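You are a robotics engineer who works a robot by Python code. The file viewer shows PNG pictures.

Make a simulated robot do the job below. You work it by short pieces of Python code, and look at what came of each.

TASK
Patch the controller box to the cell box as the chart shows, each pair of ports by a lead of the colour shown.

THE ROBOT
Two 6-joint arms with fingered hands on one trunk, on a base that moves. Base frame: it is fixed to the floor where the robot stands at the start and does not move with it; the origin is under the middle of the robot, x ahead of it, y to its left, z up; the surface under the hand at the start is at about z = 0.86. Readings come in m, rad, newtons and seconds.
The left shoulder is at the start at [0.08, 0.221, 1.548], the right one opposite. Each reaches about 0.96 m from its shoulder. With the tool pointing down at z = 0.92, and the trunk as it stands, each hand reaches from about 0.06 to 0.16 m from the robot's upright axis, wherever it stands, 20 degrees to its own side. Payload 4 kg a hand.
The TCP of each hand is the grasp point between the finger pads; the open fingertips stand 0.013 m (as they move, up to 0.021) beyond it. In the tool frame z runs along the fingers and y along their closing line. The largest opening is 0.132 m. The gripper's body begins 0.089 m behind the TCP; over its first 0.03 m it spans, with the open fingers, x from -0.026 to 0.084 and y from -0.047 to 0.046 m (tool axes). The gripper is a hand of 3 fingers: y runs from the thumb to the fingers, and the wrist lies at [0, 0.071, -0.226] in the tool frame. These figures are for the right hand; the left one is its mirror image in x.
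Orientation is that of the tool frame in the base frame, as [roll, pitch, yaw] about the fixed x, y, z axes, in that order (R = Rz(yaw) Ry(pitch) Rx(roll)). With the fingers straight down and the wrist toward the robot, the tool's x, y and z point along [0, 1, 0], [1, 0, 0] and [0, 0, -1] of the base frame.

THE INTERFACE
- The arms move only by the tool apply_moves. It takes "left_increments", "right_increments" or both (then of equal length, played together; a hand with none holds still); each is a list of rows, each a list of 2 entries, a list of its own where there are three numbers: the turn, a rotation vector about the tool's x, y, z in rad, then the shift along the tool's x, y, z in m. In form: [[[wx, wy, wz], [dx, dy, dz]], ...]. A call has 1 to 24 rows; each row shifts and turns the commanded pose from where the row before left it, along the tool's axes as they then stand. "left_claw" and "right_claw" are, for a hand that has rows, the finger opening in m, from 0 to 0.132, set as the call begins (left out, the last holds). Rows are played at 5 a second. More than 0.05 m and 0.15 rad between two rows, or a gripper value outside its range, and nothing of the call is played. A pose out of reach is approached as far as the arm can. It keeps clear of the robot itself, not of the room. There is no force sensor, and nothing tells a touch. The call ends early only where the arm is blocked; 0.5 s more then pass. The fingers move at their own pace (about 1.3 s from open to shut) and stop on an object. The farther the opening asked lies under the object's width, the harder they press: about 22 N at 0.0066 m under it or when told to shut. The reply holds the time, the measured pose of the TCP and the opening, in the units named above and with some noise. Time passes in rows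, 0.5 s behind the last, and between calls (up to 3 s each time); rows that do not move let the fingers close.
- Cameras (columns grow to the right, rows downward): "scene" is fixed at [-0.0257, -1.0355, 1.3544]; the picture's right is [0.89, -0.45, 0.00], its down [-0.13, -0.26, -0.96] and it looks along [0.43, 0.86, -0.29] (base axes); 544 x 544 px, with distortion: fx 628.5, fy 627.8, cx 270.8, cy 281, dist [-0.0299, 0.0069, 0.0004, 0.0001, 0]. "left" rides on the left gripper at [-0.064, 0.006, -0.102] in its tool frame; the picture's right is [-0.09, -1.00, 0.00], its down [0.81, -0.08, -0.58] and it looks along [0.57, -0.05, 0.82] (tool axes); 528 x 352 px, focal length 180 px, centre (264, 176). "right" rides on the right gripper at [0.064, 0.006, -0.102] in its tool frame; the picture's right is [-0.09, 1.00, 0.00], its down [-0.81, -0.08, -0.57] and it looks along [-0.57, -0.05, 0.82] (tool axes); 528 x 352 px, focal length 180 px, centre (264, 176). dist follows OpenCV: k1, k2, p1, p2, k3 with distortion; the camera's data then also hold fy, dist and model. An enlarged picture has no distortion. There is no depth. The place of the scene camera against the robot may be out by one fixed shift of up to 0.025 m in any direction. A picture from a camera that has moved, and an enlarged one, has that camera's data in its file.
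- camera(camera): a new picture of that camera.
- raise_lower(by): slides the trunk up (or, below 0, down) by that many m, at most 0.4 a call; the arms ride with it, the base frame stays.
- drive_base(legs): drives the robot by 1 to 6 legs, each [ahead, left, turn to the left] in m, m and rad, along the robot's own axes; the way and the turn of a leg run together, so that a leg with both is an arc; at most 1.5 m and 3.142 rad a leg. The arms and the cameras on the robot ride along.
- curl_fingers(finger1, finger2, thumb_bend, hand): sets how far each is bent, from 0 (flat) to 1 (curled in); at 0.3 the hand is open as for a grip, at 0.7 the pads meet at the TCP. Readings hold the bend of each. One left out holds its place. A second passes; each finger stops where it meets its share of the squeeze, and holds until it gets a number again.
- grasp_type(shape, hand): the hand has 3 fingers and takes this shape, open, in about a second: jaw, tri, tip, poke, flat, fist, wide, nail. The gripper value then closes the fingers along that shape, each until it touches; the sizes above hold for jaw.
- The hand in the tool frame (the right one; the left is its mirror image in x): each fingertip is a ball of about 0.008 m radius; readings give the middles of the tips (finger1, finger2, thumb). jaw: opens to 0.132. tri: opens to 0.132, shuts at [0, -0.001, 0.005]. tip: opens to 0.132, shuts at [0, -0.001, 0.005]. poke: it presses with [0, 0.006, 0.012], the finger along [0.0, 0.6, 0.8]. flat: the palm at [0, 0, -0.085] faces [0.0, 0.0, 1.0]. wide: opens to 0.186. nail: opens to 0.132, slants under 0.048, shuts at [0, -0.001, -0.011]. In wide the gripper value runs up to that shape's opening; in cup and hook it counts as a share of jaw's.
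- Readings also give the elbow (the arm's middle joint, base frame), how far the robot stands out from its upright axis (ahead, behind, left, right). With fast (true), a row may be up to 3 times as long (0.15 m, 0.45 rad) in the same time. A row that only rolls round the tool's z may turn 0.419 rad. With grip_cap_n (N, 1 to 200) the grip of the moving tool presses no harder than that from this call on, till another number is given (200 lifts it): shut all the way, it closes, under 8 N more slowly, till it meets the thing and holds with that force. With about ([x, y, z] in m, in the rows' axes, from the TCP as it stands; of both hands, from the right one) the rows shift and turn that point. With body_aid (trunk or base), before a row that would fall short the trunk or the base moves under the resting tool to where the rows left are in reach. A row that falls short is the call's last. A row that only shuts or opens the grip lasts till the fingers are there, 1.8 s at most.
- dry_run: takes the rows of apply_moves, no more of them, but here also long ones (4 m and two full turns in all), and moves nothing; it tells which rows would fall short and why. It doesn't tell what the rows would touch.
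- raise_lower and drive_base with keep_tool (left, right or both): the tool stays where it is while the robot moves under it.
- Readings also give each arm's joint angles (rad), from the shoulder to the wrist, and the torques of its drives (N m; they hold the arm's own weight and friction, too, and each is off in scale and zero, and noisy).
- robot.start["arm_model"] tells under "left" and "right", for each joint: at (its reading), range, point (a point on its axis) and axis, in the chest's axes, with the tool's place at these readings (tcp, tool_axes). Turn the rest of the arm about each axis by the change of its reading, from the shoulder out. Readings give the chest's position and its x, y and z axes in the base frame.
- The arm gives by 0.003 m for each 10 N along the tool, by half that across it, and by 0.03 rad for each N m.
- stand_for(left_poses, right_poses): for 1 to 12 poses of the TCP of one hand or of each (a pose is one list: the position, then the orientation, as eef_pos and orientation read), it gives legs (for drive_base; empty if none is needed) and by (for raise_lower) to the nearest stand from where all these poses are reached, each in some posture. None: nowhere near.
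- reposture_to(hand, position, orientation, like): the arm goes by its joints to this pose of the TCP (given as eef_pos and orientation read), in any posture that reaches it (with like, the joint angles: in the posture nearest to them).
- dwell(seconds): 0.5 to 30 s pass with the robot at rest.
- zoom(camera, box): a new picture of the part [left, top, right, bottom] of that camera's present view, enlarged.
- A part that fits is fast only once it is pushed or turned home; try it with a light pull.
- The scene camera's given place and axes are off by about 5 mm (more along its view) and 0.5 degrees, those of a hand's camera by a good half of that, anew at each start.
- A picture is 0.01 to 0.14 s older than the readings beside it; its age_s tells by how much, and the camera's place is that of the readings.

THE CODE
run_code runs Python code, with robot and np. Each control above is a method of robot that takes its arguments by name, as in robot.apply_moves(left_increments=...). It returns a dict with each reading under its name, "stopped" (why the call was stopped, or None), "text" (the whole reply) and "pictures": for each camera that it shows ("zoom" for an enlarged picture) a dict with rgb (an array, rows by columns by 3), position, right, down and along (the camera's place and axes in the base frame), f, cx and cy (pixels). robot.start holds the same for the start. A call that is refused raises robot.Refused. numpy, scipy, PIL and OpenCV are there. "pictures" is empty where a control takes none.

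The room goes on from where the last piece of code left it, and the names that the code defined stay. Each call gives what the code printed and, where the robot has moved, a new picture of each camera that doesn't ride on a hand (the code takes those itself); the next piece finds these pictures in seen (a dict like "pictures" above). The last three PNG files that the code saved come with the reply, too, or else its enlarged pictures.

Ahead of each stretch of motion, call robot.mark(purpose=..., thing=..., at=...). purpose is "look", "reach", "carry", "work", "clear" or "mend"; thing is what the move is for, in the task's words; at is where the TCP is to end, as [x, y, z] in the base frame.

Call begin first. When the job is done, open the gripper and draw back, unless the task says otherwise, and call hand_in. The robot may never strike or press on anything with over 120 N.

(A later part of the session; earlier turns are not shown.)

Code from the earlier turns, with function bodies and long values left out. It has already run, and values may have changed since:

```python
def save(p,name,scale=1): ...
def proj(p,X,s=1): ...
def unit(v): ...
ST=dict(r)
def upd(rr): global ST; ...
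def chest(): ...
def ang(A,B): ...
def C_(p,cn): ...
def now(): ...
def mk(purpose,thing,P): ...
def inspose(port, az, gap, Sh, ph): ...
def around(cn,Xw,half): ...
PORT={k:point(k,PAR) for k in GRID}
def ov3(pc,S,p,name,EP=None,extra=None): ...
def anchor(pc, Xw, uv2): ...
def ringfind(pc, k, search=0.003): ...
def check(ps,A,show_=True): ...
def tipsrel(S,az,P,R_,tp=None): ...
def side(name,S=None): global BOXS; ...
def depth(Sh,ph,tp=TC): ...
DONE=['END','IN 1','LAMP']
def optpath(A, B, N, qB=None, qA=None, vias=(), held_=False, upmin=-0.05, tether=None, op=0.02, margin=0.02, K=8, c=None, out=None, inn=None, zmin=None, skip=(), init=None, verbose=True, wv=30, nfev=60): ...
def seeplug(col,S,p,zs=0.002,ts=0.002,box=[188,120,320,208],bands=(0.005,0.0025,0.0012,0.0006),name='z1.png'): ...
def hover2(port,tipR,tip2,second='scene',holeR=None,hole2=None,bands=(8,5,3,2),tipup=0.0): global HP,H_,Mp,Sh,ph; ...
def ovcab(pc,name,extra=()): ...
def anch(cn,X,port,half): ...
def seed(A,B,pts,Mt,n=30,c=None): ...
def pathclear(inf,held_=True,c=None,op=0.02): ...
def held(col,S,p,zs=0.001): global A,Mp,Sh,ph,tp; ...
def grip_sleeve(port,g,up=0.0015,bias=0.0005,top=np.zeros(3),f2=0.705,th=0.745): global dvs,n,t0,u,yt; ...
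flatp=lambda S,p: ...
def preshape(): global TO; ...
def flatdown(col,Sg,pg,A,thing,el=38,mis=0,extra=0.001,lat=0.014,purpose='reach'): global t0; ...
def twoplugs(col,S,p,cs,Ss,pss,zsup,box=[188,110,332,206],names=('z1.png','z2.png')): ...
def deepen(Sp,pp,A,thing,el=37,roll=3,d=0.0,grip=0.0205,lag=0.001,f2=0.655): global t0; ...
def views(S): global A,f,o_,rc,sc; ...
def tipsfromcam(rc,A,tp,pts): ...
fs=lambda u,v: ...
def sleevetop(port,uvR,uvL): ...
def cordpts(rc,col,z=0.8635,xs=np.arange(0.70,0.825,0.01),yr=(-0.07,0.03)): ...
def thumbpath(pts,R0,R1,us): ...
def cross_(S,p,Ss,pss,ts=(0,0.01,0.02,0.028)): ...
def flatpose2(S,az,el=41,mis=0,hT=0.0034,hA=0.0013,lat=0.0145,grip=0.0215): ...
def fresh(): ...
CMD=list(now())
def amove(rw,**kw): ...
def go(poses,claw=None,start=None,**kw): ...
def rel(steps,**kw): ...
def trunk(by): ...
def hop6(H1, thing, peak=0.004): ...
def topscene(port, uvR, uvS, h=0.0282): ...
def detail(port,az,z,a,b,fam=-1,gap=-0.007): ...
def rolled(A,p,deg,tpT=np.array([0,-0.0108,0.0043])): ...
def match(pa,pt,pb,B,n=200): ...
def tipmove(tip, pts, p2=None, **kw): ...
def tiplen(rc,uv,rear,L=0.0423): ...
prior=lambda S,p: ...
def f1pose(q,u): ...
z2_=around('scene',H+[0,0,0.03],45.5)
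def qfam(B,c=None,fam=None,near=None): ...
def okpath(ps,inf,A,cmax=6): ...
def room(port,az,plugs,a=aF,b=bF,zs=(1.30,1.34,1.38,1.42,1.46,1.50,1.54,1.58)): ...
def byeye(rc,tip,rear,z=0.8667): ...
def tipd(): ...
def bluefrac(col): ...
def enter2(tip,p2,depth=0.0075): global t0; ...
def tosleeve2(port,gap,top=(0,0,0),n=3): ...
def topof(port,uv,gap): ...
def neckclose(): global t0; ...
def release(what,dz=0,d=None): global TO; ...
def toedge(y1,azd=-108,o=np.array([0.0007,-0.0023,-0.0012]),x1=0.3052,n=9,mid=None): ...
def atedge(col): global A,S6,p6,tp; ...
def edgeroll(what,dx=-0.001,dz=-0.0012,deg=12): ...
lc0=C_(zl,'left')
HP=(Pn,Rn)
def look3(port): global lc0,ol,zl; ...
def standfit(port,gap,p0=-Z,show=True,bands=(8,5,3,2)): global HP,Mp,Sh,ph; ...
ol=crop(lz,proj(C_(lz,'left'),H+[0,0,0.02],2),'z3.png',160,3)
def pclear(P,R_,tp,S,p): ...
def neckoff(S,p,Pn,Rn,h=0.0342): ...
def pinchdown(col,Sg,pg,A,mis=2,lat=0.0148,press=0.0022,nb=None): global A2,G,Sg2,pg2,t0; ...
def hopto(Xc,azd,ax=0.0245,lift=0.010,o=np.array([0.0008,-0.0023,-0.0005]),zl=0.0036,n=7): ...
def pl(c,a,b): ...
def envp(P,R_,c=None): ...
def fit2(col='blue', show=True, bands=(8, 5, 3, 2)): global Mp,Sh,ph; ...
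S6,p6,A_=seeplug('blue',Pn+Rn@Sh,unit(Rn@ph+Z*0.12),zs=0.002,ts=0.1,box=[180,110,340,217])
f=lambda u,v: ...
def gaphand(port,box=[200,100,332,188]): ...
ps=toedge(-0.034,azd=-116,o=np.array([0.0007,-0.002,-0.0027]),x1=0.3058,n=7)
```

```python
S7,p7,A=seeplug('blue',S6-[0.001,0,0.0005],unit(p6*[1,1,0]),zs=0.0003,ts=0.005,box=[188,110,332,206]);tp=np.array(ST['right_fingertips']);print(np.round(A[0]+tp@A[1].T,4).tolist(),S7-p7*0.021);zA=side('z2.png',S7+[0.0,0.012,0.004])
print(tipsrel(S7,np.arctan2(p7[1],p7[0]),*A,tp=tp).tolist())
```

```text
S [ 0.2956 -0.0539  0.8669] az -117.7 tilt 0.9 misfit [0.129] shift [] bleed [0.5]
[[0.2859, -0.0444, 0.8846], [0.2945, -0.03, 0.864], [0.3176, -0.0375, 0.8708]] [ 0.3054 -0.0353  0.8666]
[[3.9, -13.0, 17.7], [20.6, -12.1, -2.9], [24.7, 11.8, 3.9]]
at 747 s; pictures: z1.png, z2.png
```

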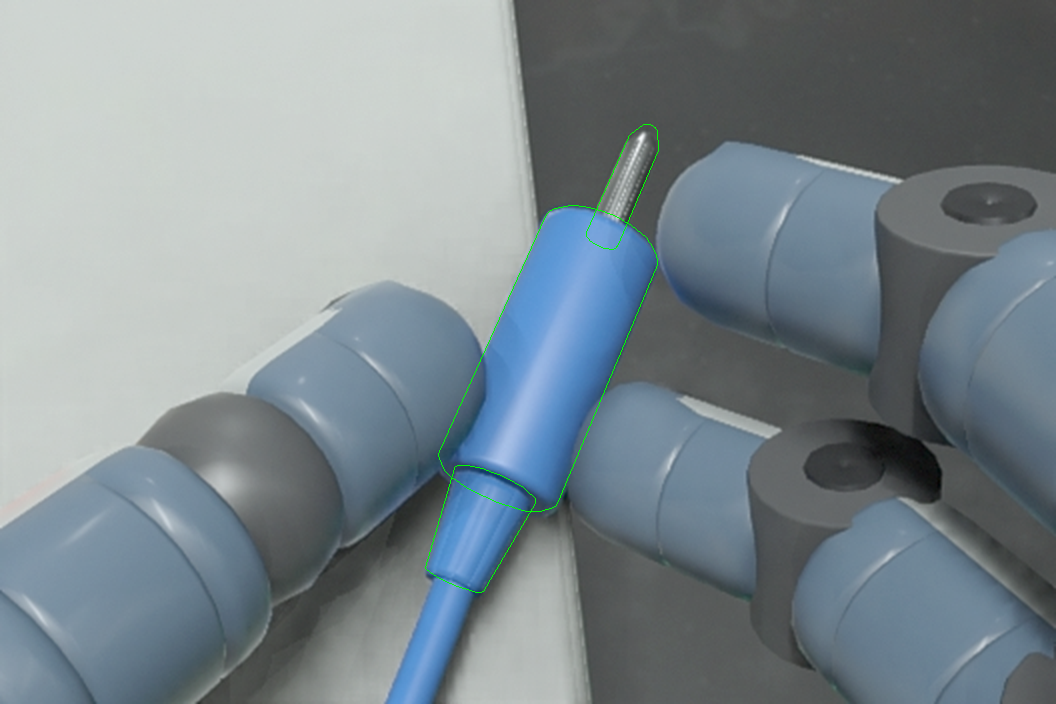

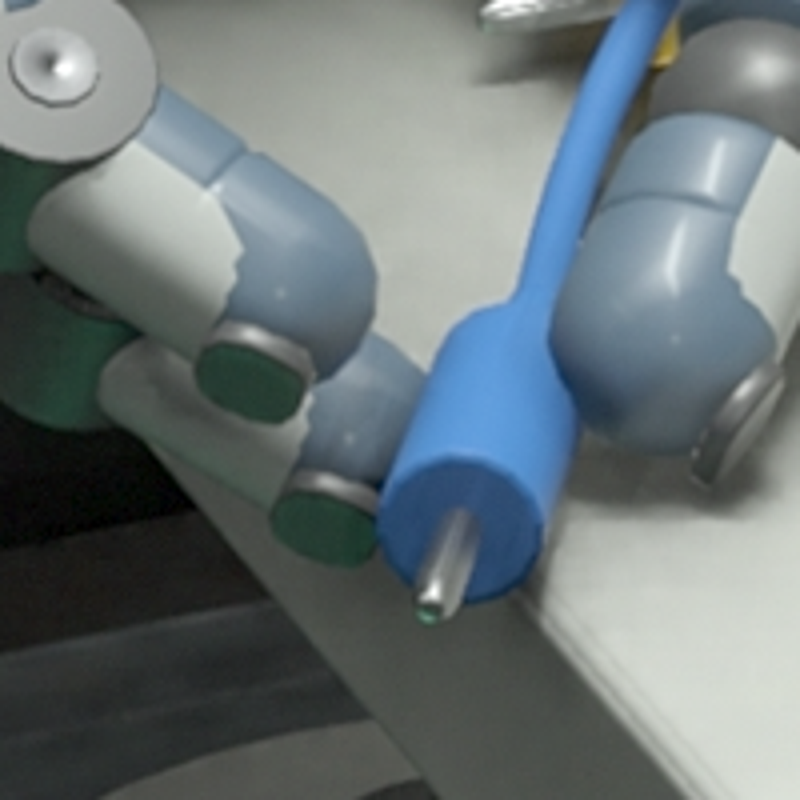

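```python
r=upd(robot.curl_fingers(finger2=0.73,hand='right'));print(r['right_bend'],r['right_fingertips'],r['time'])
```

```text
[0.62, 0.69, 0.7] [[0.0121, 0.0212, 0.0052], [-0.0117, 0.0106, 0.004], [-0.0003, -0.0106, 0.0049]] 748.3
at 748 s; pictures: scene
```

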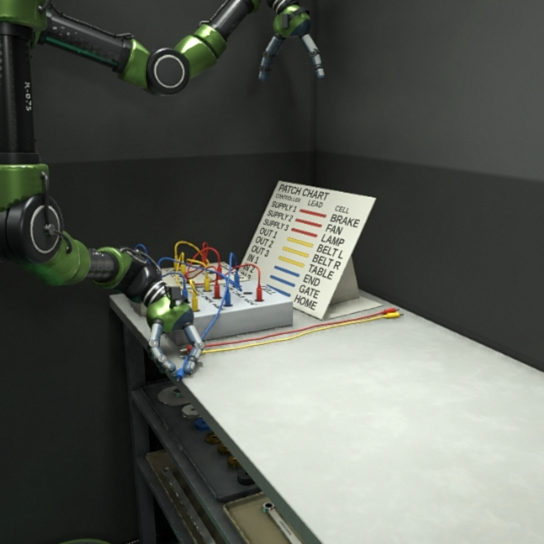

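```python
tp=np.array(ST['right_fingertips'])
S8,p8,A=seeplug('blue',S7,unit(p7*[1,1,0]),zs=0.0003,ts=0.004,box=[188,110,332,206]);Pn,Rn=A;Sh,ph=Rn.T@(S8-Pn),Rn.T@p8;Mp=Sh+ph*((((tp[1]+tp[2])/2)-Sh)@ph)
print(S8,p8,'d,grip,angle',np.round(depth(Sh,ph,tp),1),tipd(),'f1 %.1f'%((Sh-tp[0])@ph*1e3-8.4))
X=np.array([0.40,0.38,0.96]);sct=anch('scene',X,'FAN',60);lct=anch('left',X,'IN 2',56);ovcab(sct,'z2.png');ovcab(lct,'z3.png')
for az in(-195,-180,-165,-150,-135,-120,-105):
    print(az,room('IN 2',az,list(DONE),a=Sh,b=ph,zs=(1.42,1.46,1.5,1.54,1.58)))
    detail('IN 2',az,1.54,Sh,ph)
```

```text
S [ 0.2954 -0.0507  0.8667] az -120.2 tilt 0.4 misfit [0.103] shift [] bleed [0.3]
[ 0.2954 -0.0507  0.8667] [-0.5024 -0.8646  0.0069] d,grip,angle [ 0.6 21.8 43.3] 24.087548650703333 f1 -6.1
scene ring 0.15
left ring 1.0
-195 (np.float64(-0.023482815370622856), 1.42, -0.24, -0.6, 'IN 1', 13, 282, -78)
-195 -
-180 (np.float64(0.27469074110906644), 1.5, 0.03, -0.5, 'IN 1', 19, 286, -35)
-180 -
-165 (np.float64(0.4993805135104595), 1.58, 0.33, -0.4, 'IN 3', 19, 283, 13)
-165 0.25 [-1.34, 0.45, 0.0, 0.81, -1.23, -1.76, -0.63] {}
-150 (0.5, 1.42, 0.38, -1.2, 'IN 3', 21, 279, 65)
-150 0.47 [-1.33, 0.25, 0.0, 1.1, -1.31, -1.53, -0.81] {}
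-135 (0.5, 1.42, 0.59, -1.3, 'IN 3', 24, 275, 93)
-135 0.59 [-1.28, 0.11, 0.0, 1.3, -1.35, -1.25, -0.93] {}
-120 (0.5, 1.42, 0.68, -1.4, 'IN 3', 26, 273, 99)
-120 0.68 [-1.19, -0.0, 0.0, 1.42, -1.36, -0.91, -1.03] {}
-105 (np.float64(0.4772406661690876), 1.42, 0.68, -1.7, 'IN 3', 15, 271, 103)
-105 0.81 [-1.06, -0.06, 0.0, 1.49, -1.3, -0.53, -1.18] {}
at 748 s; pictures: z1.png, z2.png, z3.png
```

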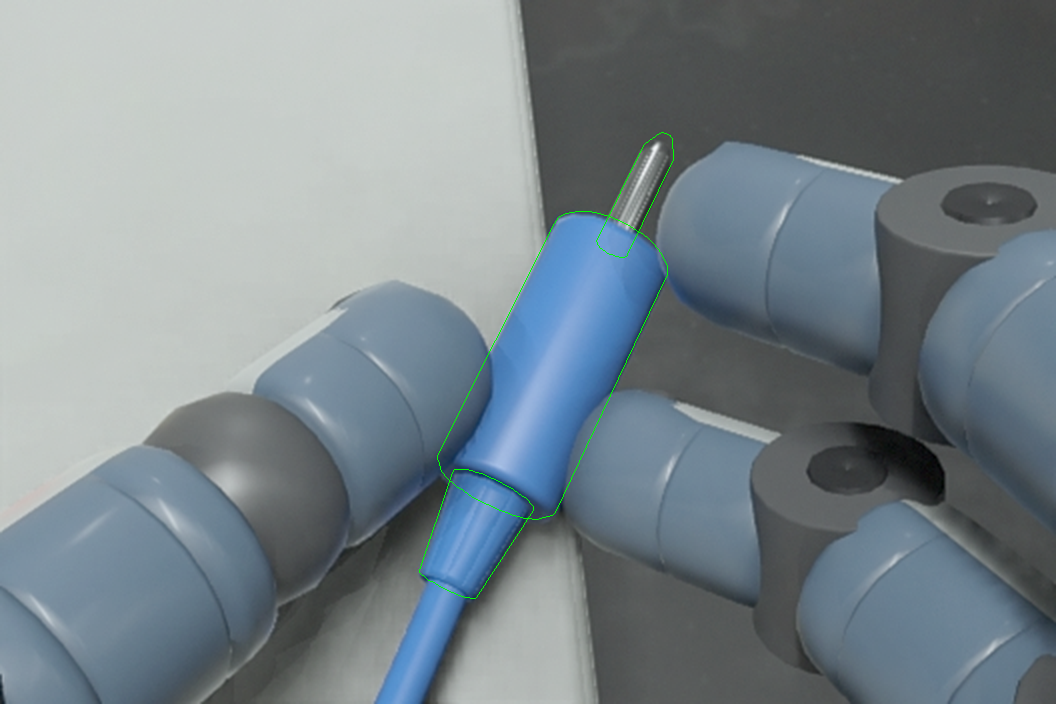

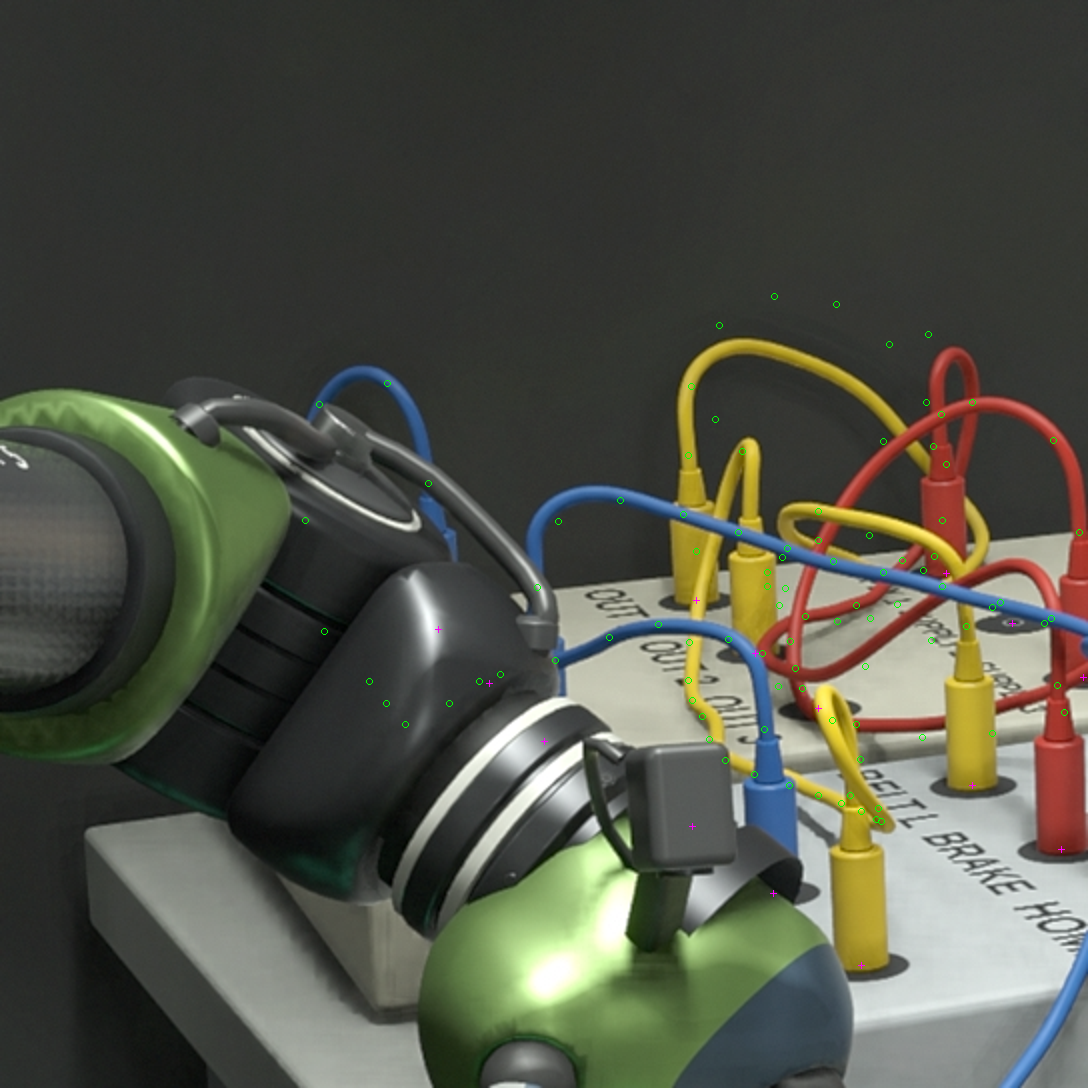

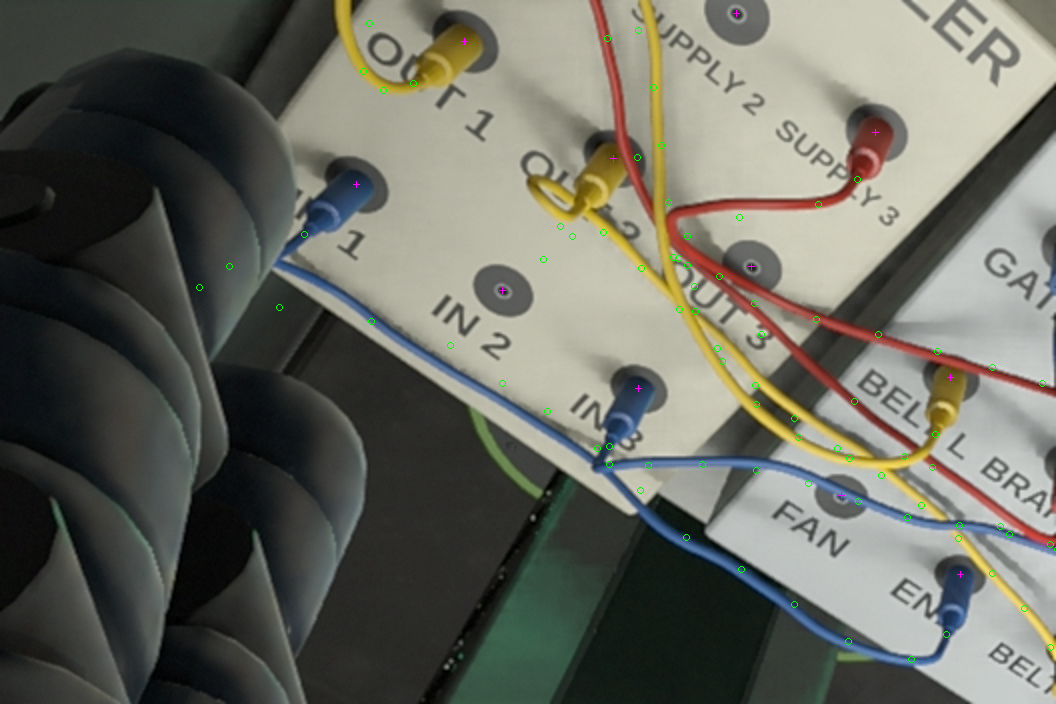

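```python
import inspect, linecache
a=robot.camera(camera='left')['pictures']['left'];b=robot.zoom(camera='scene',box=[100,140,400,440])['pictures']['zoom']
from PIL import Image
Image.fromarray(a['rgb']).resize((1056,704),Image.BICUBIC).save('z1.png');Image.fromarray(b['rgb']).resize((1088,1088),Image.BICUBIC).save('z2.png')
zl=around('left',np.array([0.46,0.25,0.92]),110);save(zl,'z3.png',2)
```

```text
at 748 s; pictures: z1.png, z2.png, z3.png
```

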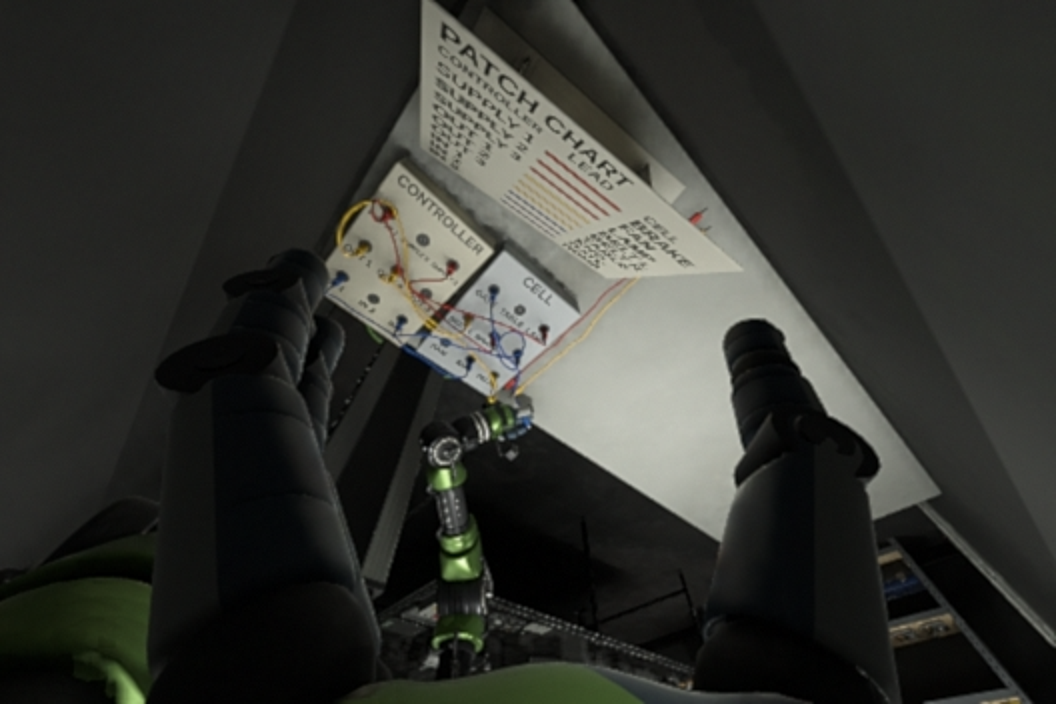

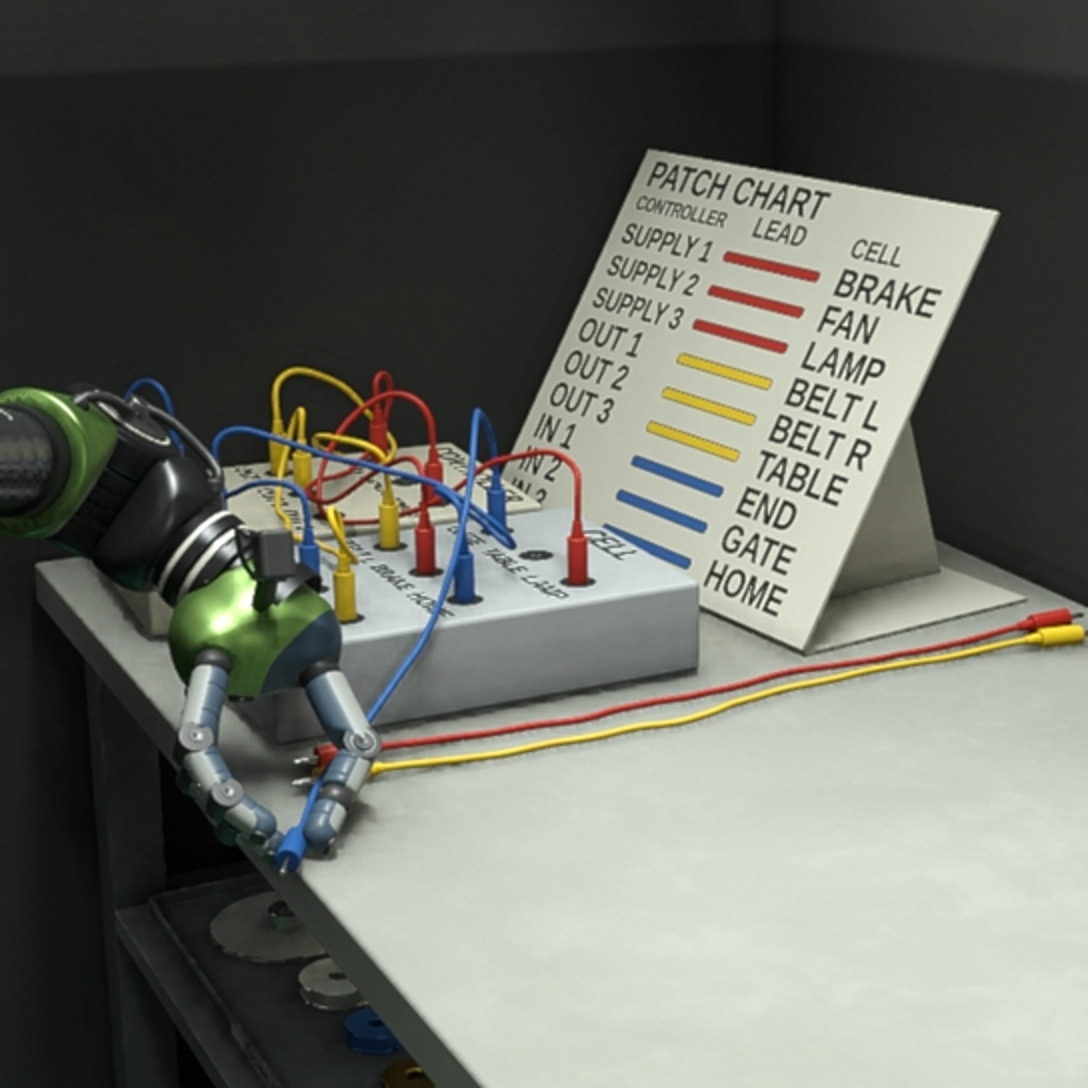

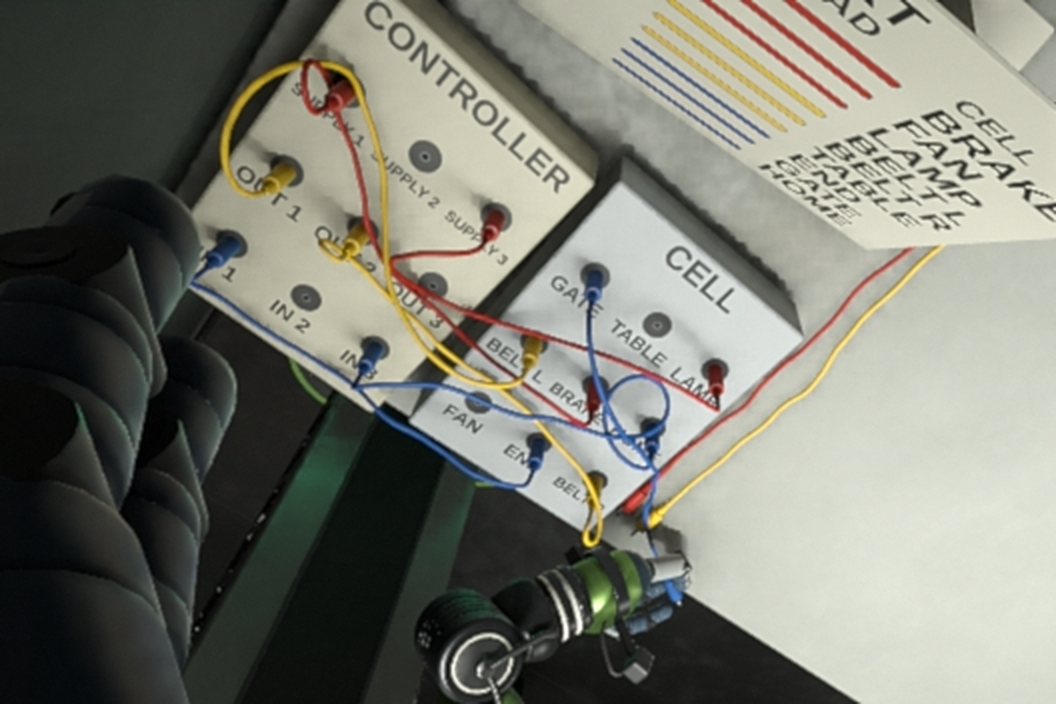

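```python
A=tuple(CMD);B=inspose('IN 2',-150,0.016,Sh,ph);cc=chest();qB=qfam(B,cc,-1);print(qB,np.degrees(ang(A[1],B[1])),np.array(ST['right_joint angles']))
V=[[0.335,-0.015,0.98],[0.42,0.16,1.17],[0.385,0.36,1.09]]
Q0=seed(A,B,[(V[0],0.1),(V[1],0.55),(V[2],0.9)],Mp,c=cc)
ps,inf=optpath(A,B,24,held_=True,init=Q0,vias=V,wv=25,upmin=-0.05,out=((0.15,0,1),0.025),inn=((0,0.1,-1),0.03),margin=0.03,c=cc,qB=qB)
M=np.array([p+R_@Mp for p,R_ in ps]);print(np.round(M,3).tolist());print(np.round(np.linalg.norm(M-(PORT['GATE']+[0,0,0.03]),axis=1),3));pathclear(inf,c=cc);print(np.round(inf['Q'][::3],2));print(np.round([R_@ph for p,R_ in ps][::2],2).tolist());ok=okpath(ps,inf,A,8);print(ok)
```

```text
[-1.3269  0.2312  0.      1.204  -1.3104 -1.5517 -0.8839] 92.16953303886407 [-0.843 -0.223  0.     1.468 -0.997 -1.492 -2.435]
{'cost': 2.11, 'pen': {'len': 0.21, 'rot': 0.14, 'q': 0.12, 'acc': 0.53, 'qacc': 0.5, 'lim': 0.07, 'via1': 0.16, 'via2': 0.14, 'up': 0.18}, 'clear': {'plugs': 0.028, 'cables': 0.032}, 'wmax': 0.139, 'vmax': 0.046, 'upmin': -0.066, 'end': [-0.069, -0.066]}
[[0.309, -0.031, 0.884], [0.318, -0.026, 0.92], [0.329, -0.014, 0.962], [0.337, 0.002, 1.001], [0.343, 0.021, 1.042], [0.348, 0.04, 1.083], [0.352, 0.06, 1.118], [0.359, 0.08, 1.143], [0.369, 0.103, 1.159], [0.383, 0.131, 1.165], [0.397, 0.163, 1.16], [0.408, 0.2, 1.144], [0.412, 0.238, 1.122], [0.41, 0.274, 1.103], [0.405, 0.306, 1.091], [0.4, 0.334, 1.083], [0.396, 0.357, 1.074], [0.393, 0.374, 1.06], [0.392, 0.385, 1.045], [0.391, 0.391, 1.032], [0.389, 0.395, 1.019], [0.388, 0.398, 1.0], [0.388, 0.4, 0.981], [0.388, 0.4, 0.97]]
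[0.374 0.36  0.343 0.329 0.32  0.318 0.321 0.32  0.312 0.296 0.272 0.244 0.219 0.206 0.206 0.213 0.22  0.223 0.223 0.222 0.221 0.219 0.216 0.215]
table [1, 15, 51, 93, 99, 99, 99, 99, 99, 99, 99, 99, 99, 99, 99, 99, 99, 99, 99, 99, 99, 99, 99, 86, 75]
cell [10, 17, 40, 78, 99, 99, 99, 99, 99, 99, 99, 99, 99, 99, 99, 99, 99, 99, 99, 99, 99, 99, 99, 99, 93]
ctrl [99, 99, 99, 99, 99, 99, 99, 99, 99, 99, 99, 99, 99, 99, 99, 99, 99, 99, 99, 95, 79, 65, 46, 26, 16]
plugs [50, 41, 28, 33, 60, 99, 99, 99, 99, 99, 99, 99, 99, 99, 99, 92, 76, 59, 44, 34, 30, 29, 28, 23, 15]
cables [51, 43, 32, 38, 65, 99, 99, 99, 99, 99, 99, 99, 99, 99, 99, 90, 74, 60, 50, 43, 41, 42, 42, 32, 22]
[[-0.82 -0.22  0.    1.46 -1.   -1.48 -2.44]
 [-0.8  -0.19  0.    1.71 -0.96 -1.62 -2.83]
 [-0.87 -0.1   0.    2.02 -1.06 -1.83 -2.86]
 [-0.94  0.02  0.    2.19 -1.08 -1.87 -2.86]
 [-1.03  0.1   0.    2.04 -0.97 -1.63 -2.82]
 [-1.17  0.13  0.    1.82 -1.02 -1.39 -2.51]
 [-1.27  0.17  0.    1.62 -1.21 -1.38 -1.92]
 [-1.31  0.2   0.    1.42 -1.31 -1.48 -1.35]
 [-1.33  0.23  0.    1.2  -1.31 -1.55 -0.88]]
[[-0.48, -0.88, 0.05], [-0.44, -0.89, 0.12], [-0.51, -0.86, -0.02], [-0.53, -0.82, -0.23], [-0.45, -0.8, -0.39], [-0.28, -0.85, -0.45], [-0.07, -0.87, -0.48], [0.02, -0.8, -0.6], [0.02, -0.64, -0.77], [-0.01, -0.45, -0.89], [-0.02, -0.24, -0.97], [-0.01, -0.04, -1.0]]
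right 24 rows; far: [] min margin 0.12 max step 0.20 end q [-1.33  0.23  0.    1.2  -1.31 -1.55 -0.88]
right clear {'table': (0.015, 0, 1), 'back': (0.467, 12, 2), 'left': (0.064, 23, 10), 'cell': (0.017, 0, 6), 'ctrl': (0.024, 23, 0), 'chart': (0.289, 23, 2)}
every row is in reach
True
at 748 s; pictures: scene
```

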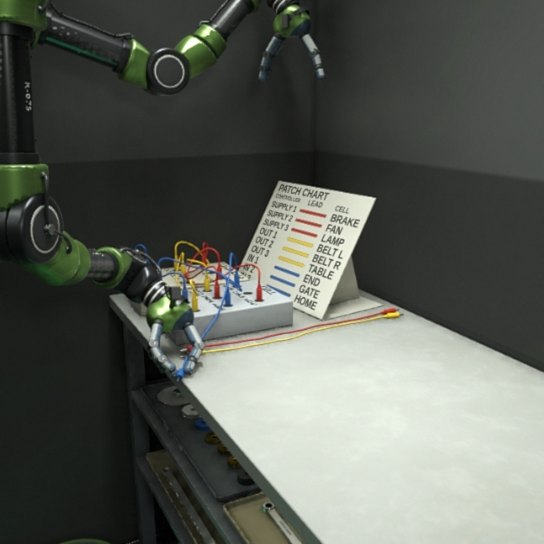

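```python
mk('carry','blue lead plug to IN 2',B[0]);go(ps);print(ST['right_fingertips'],ST['right_bend'],tipd())
```

```text
t 753.9 err [ 0.4 -1.4 -1.1] to CMD [ 0.4 -1.4 -1.1] [-0.001 -0.002 -0.001] cz 1.5406
[[0.0121, 0.0212, 0.0052], [-0.0123, 0.011, 0.0043], [0.0003, -0.0101, 0.0041]] [0.62, 0.69, 0.69] 24.57661490116163
at 754 s; pictures: scene
```

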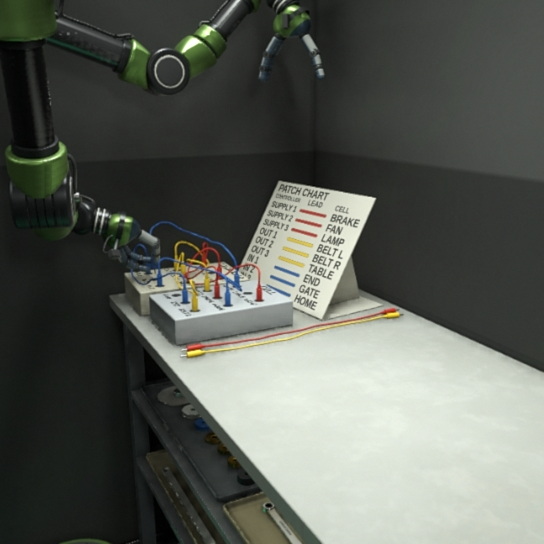

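```python
look3('IN 2')
```

```text
crop origin (388, 408)
left origin (402, 214)
at 754 s; pictures: z1.png, z2.png, z3.png
```

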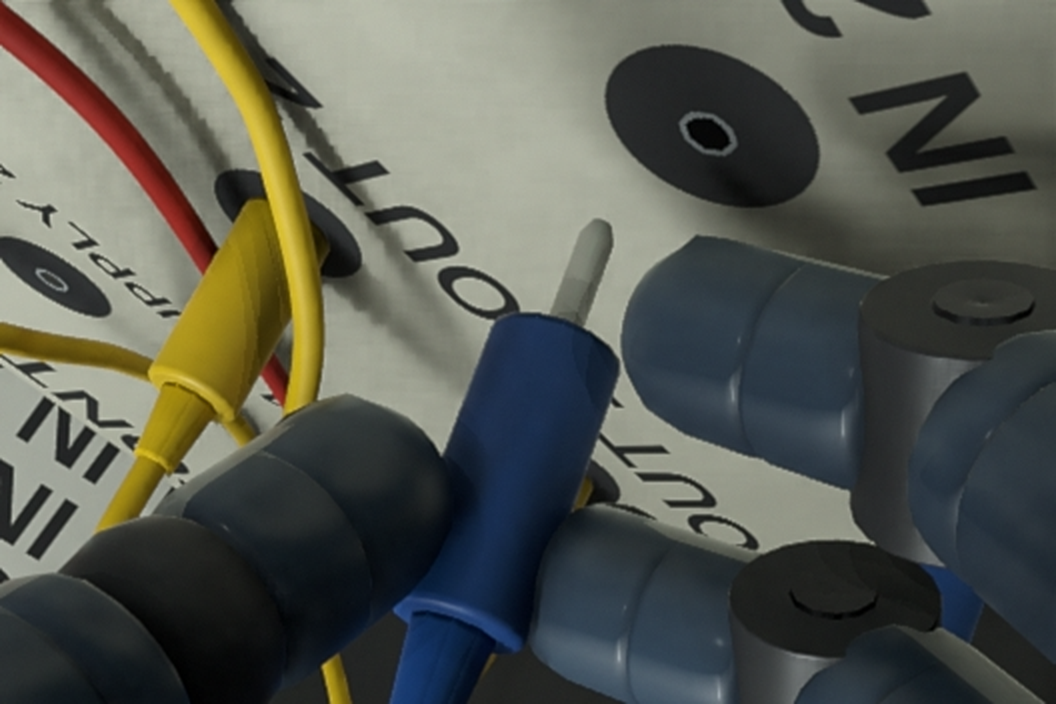

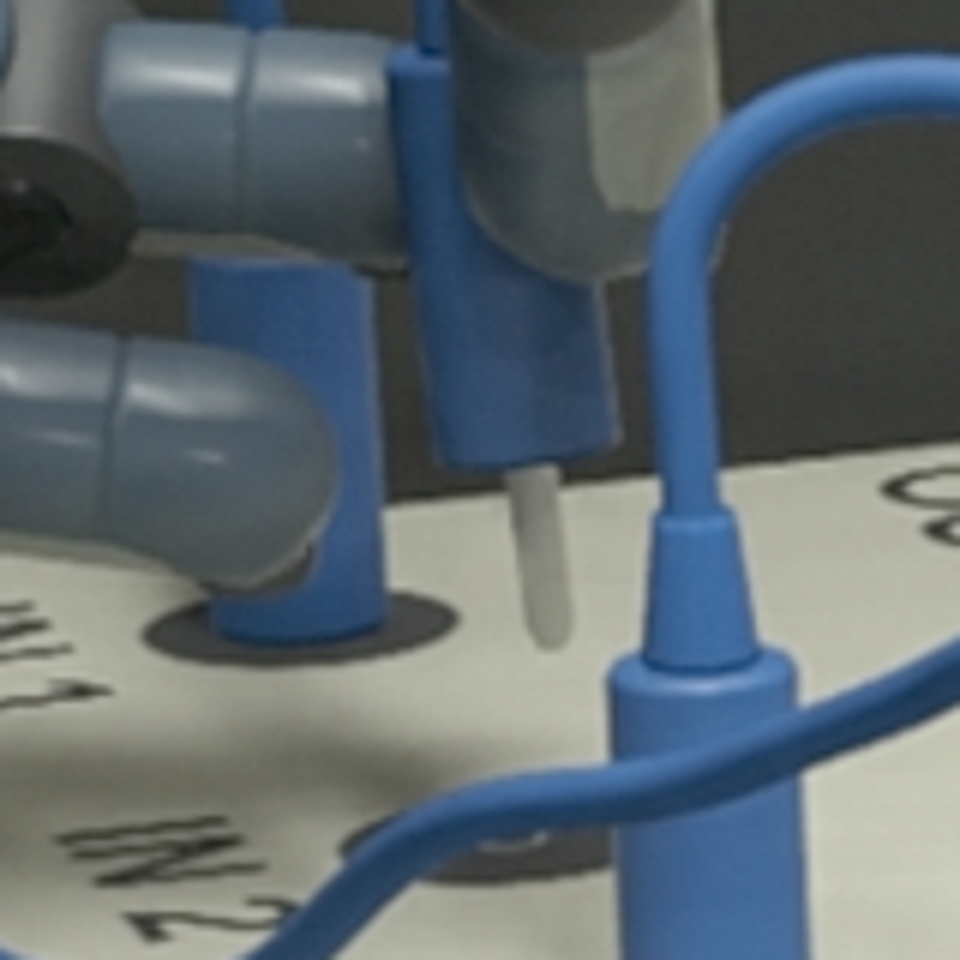

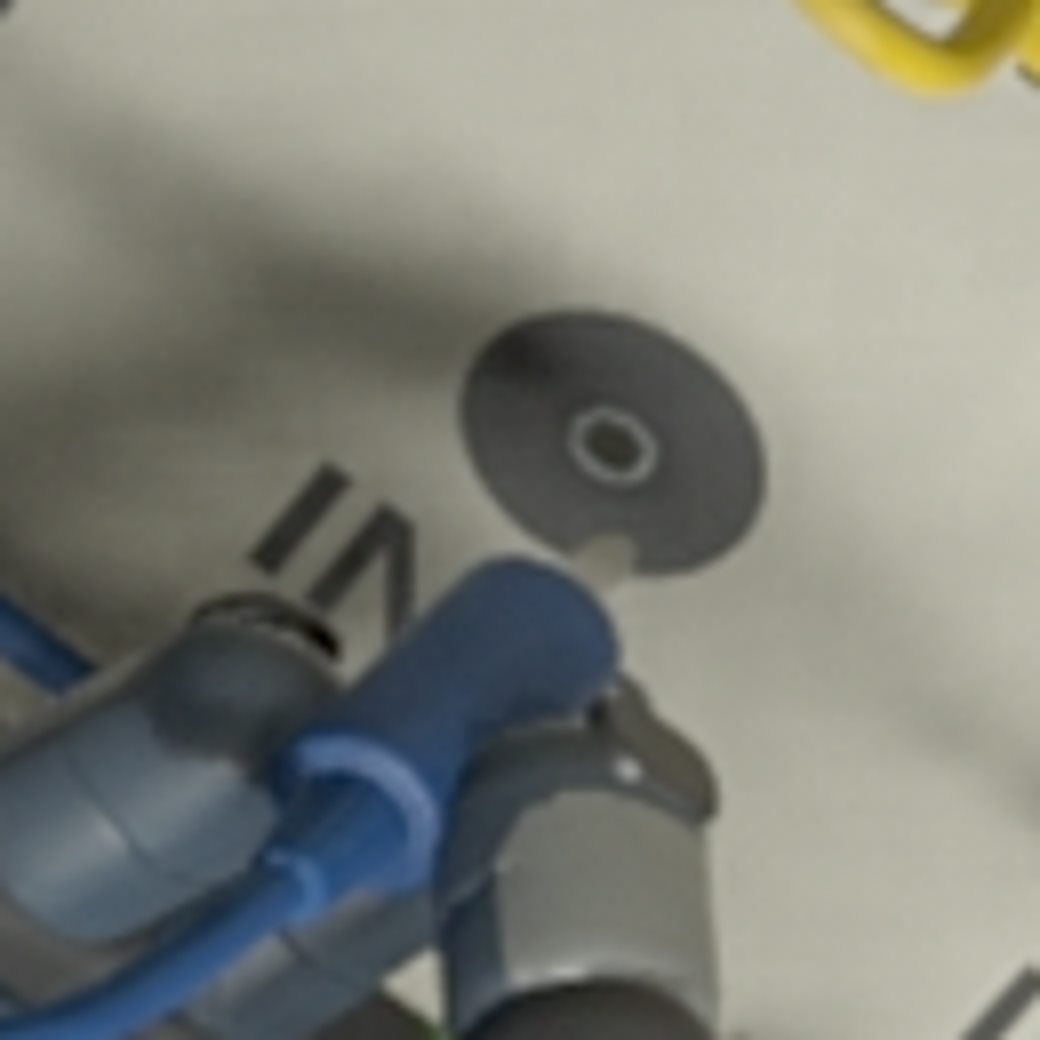

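```python
s0=C_(z2_,'scene');print(ringfind(s0,'IN 2',0.004),(388+512/3,408+836/3))
tip,p2=hover2('IN 2',(601,219),(388+551/3,408+650/3))
fl=ringfind(lc0,'IN 2',0.006);lc=anchor(lc0,PORT['IN 2'],fl[0]);print(fl,(proj(lc,PORT['IN 2']+tip,2)-ol)*4)
```

```text
(array([554.5932, 687.7777]), np.float64(0.4027777777777778)) (558.6666666666666, 686.6666666666667)
ports ['IN 2', 'IN 3'] [ 0.0003 -0.0021 -0.0002  0.0006 -0.0001  0.0001] res 0.3
tip by eye [ 2.9338 -4.795  14.1755] 0.0
tip [ 3.0557 -4.5376 13.9117] p [ 0.0356 -0.0981 -0.9945] fit 0.23 [[36, 11, 35], [34, 8, 40]] d,grip,angle [ 1.5 21.3 43.3] finger 1 over shoulder -6.1
(array([555.0364, 324.7323]), np.float64(0.9583333333333334)) [623.2526 539.4194]
at 754 s; pictures: z1.png, z2.png
```

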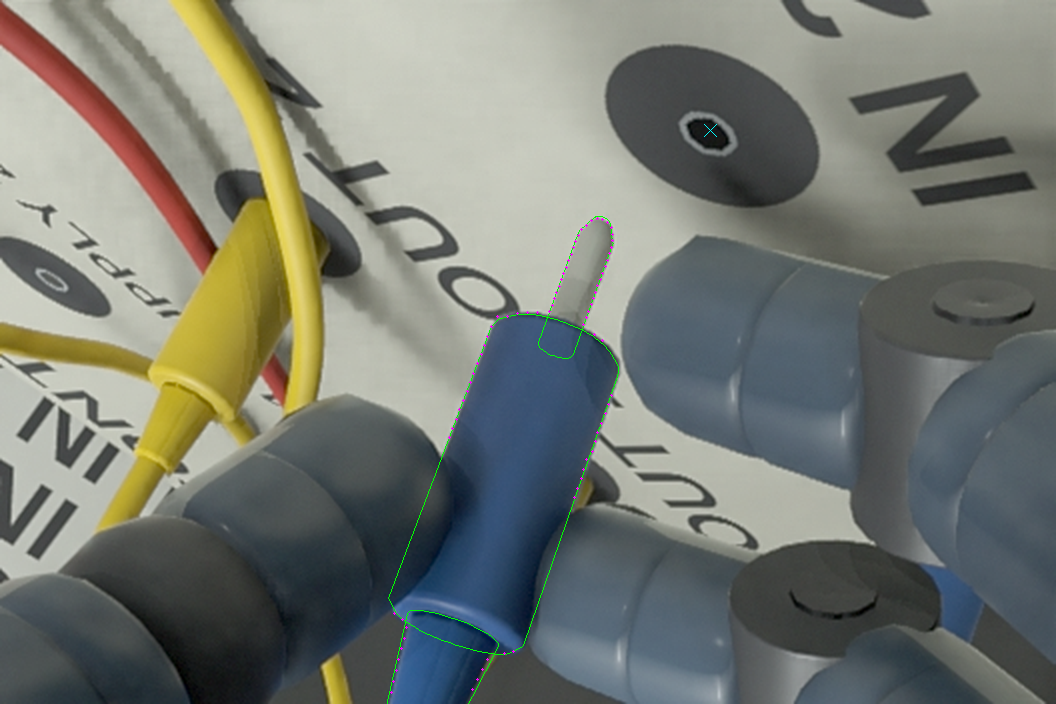

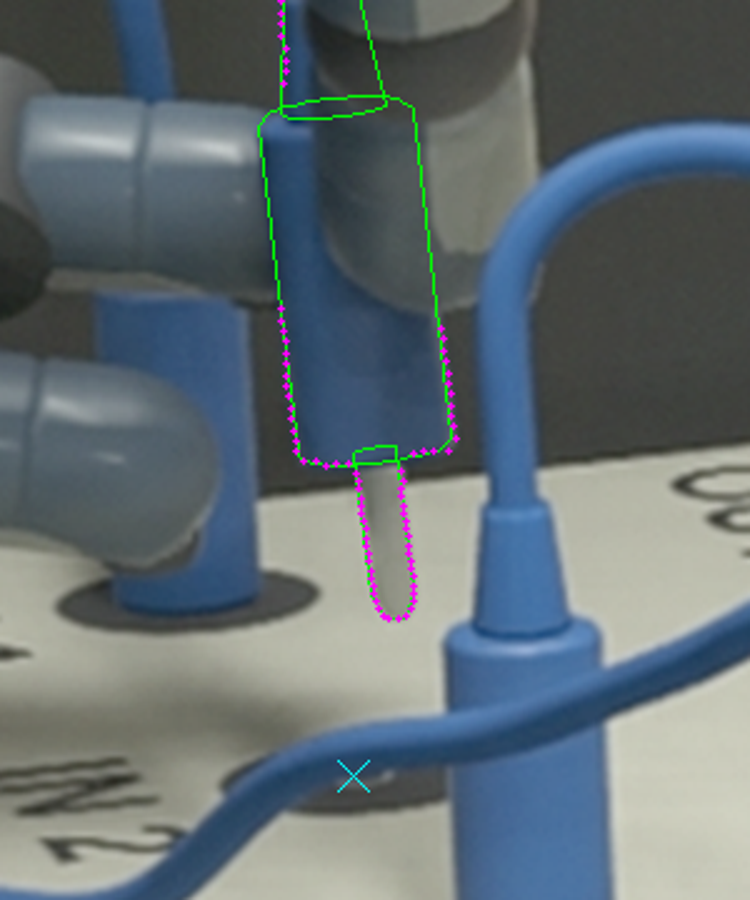

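```python
mk('work','plug into IN 2',CMD[0]+np.array([0,0,0.003])-tip)
tip=tipmove(tip,[tip*[0.6,0.6,0.8],tip*[0.2,0.2,0.45],(0,0,0.003)],p2)
```

```text
t 754.8 err [ 1.1 -2.3 -0.1] to CMD [ 1.1 -2.3 -0.1] [-0.001 -0.004 -0.002] cz 1.5406
[[0.0121, 0.0212, 0.0052], [-0.0123, 0.011, 0.0043], [0.0003, -0.0101, 0.0041]]
at 755 s; pictures: scene
```

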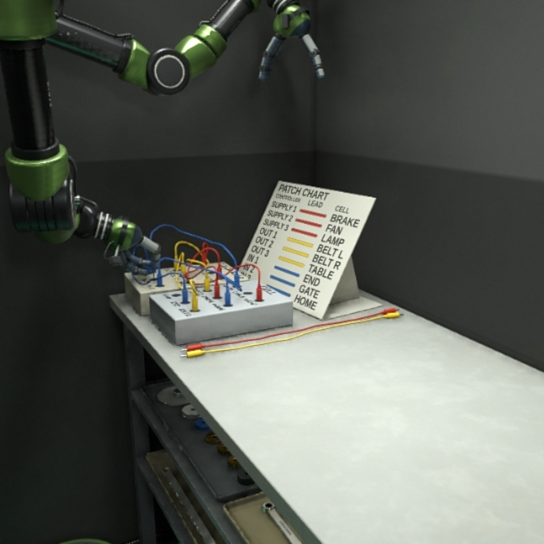

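```python
look3('IN 2')
```

```text
crop origin (388, 408)
left origin (404, 214)
at 755 s; pictures: z1.png, z2.png, z3.png
```

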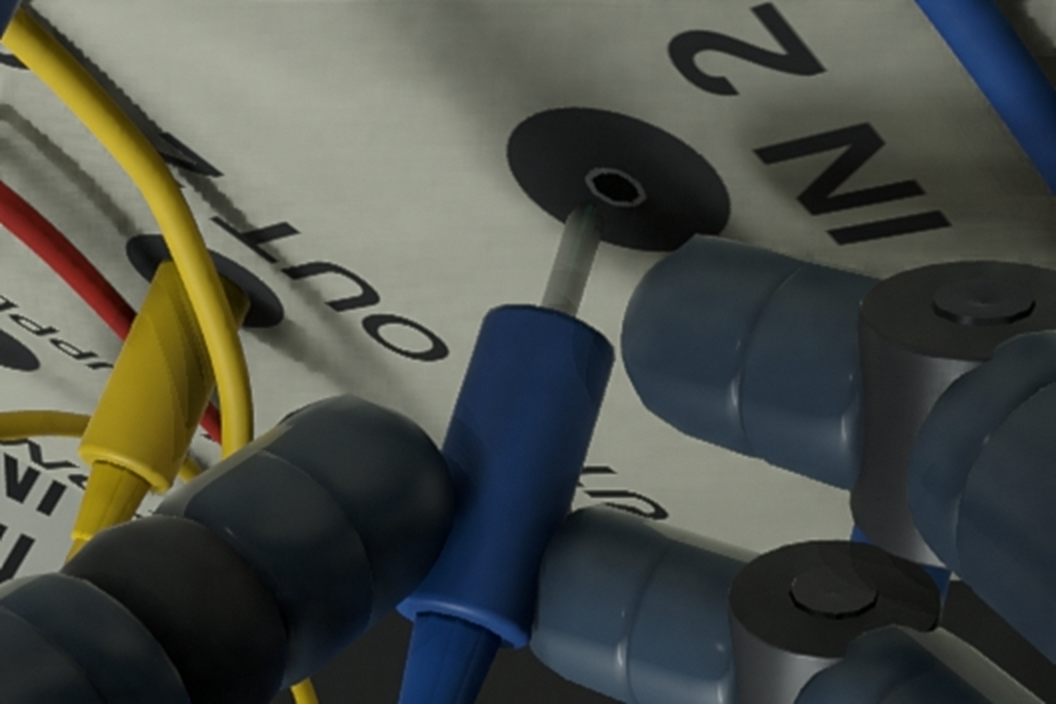

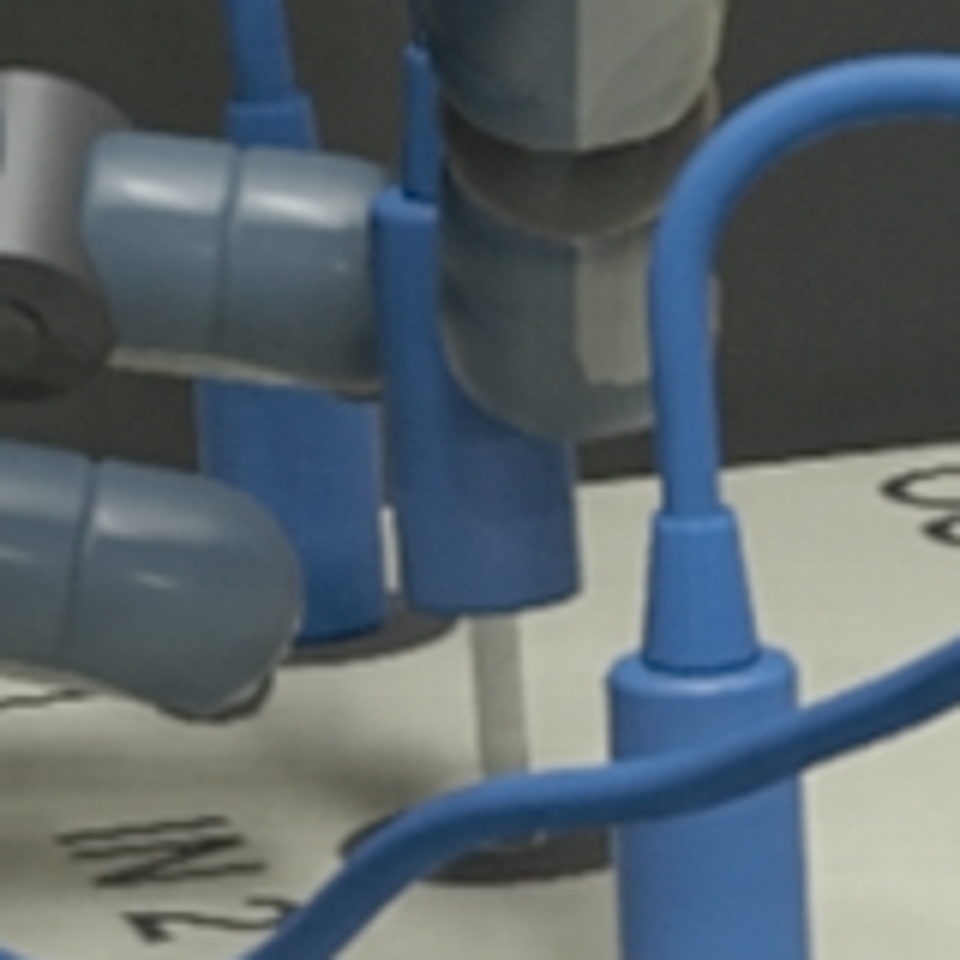

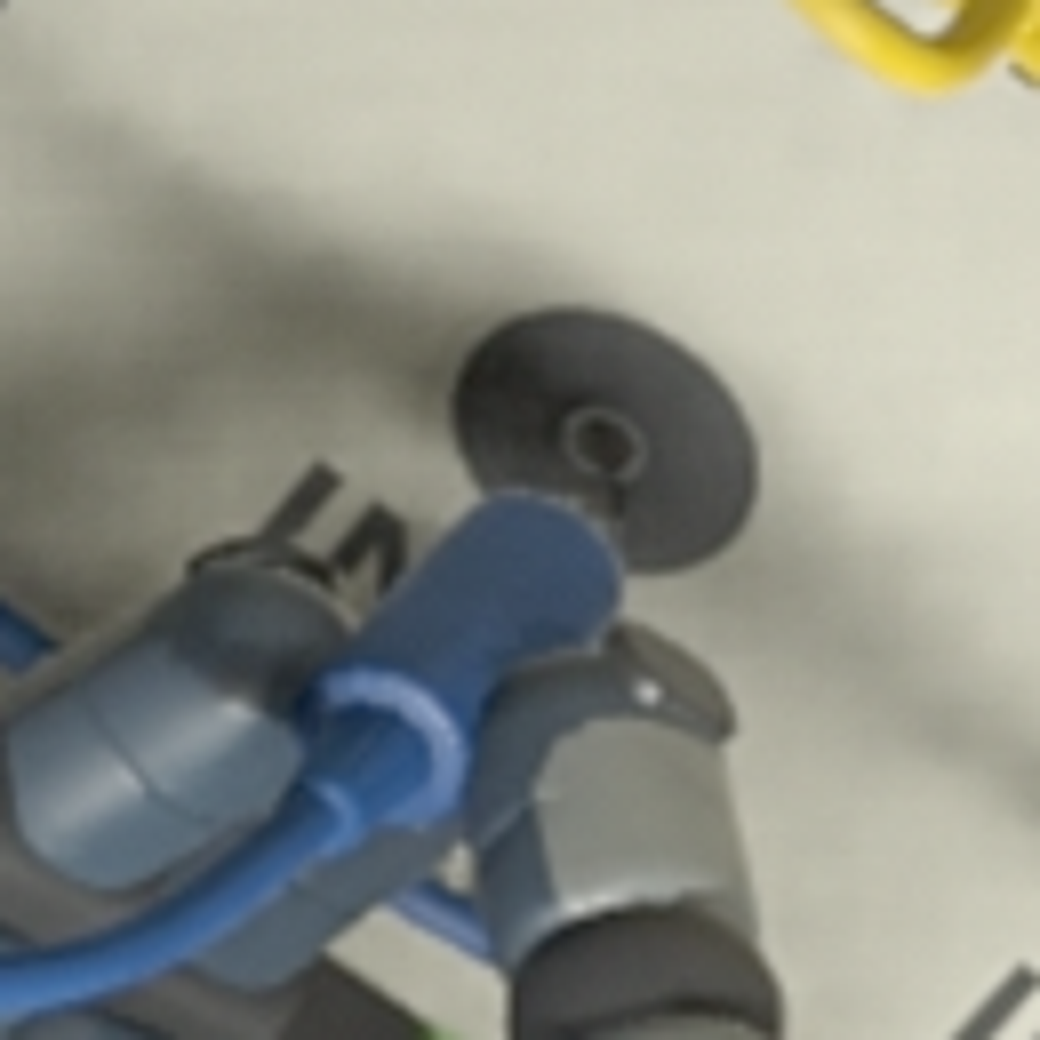

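```python
tip,p2=hover2('IN 2',(589,204),(388+506/3,408+795/3),hole2=np.array([554.6,687.8]))
fl=ringfind(lc0,'IN 2',0.006);lc=anchor(lc0,PORT['IN 2'],fl[0]);print(fl,(proj(lc,PORT['IN 2']+tip,2)-ol)*4)
S2=HP[0]+HP[1]@Sh;ov3(lc,S2,p2,'z3.png',[],extra=PORT['IN 2']);c=proj(lc,S2,2);w=90;Image.open('z3.png').crop((int(c[0]-w),int(c[1]-w),int(c[0]+w),int(c[1]+w))).resize((900,900),Image.BICUBIC).save('z3.png')
```

```text
ports ['IN 2', 'IN 3'] [-0.0008 -0.0017  0.0003  0.0004 -0.0004  0.0001] res 0.5
tip by eye [ 0.0328 -2.1007  3.7053] 0.0
tip [-0.0002 -1.9746  3.2696] p [-0.0026 -0.06   -0.9982] fit 0.21 [[37, 11, 31], [34, 7, 39]] d,grip,angle [ 1.3 21.8 44.8] finger 1 over shoulder -5.6
(array([555.0837, 324.2872]), np.float64(0.8472222222222222)) [613.4594 476.7532]
at 755 s; pictures: z1.png, z2.png, z3.png
```

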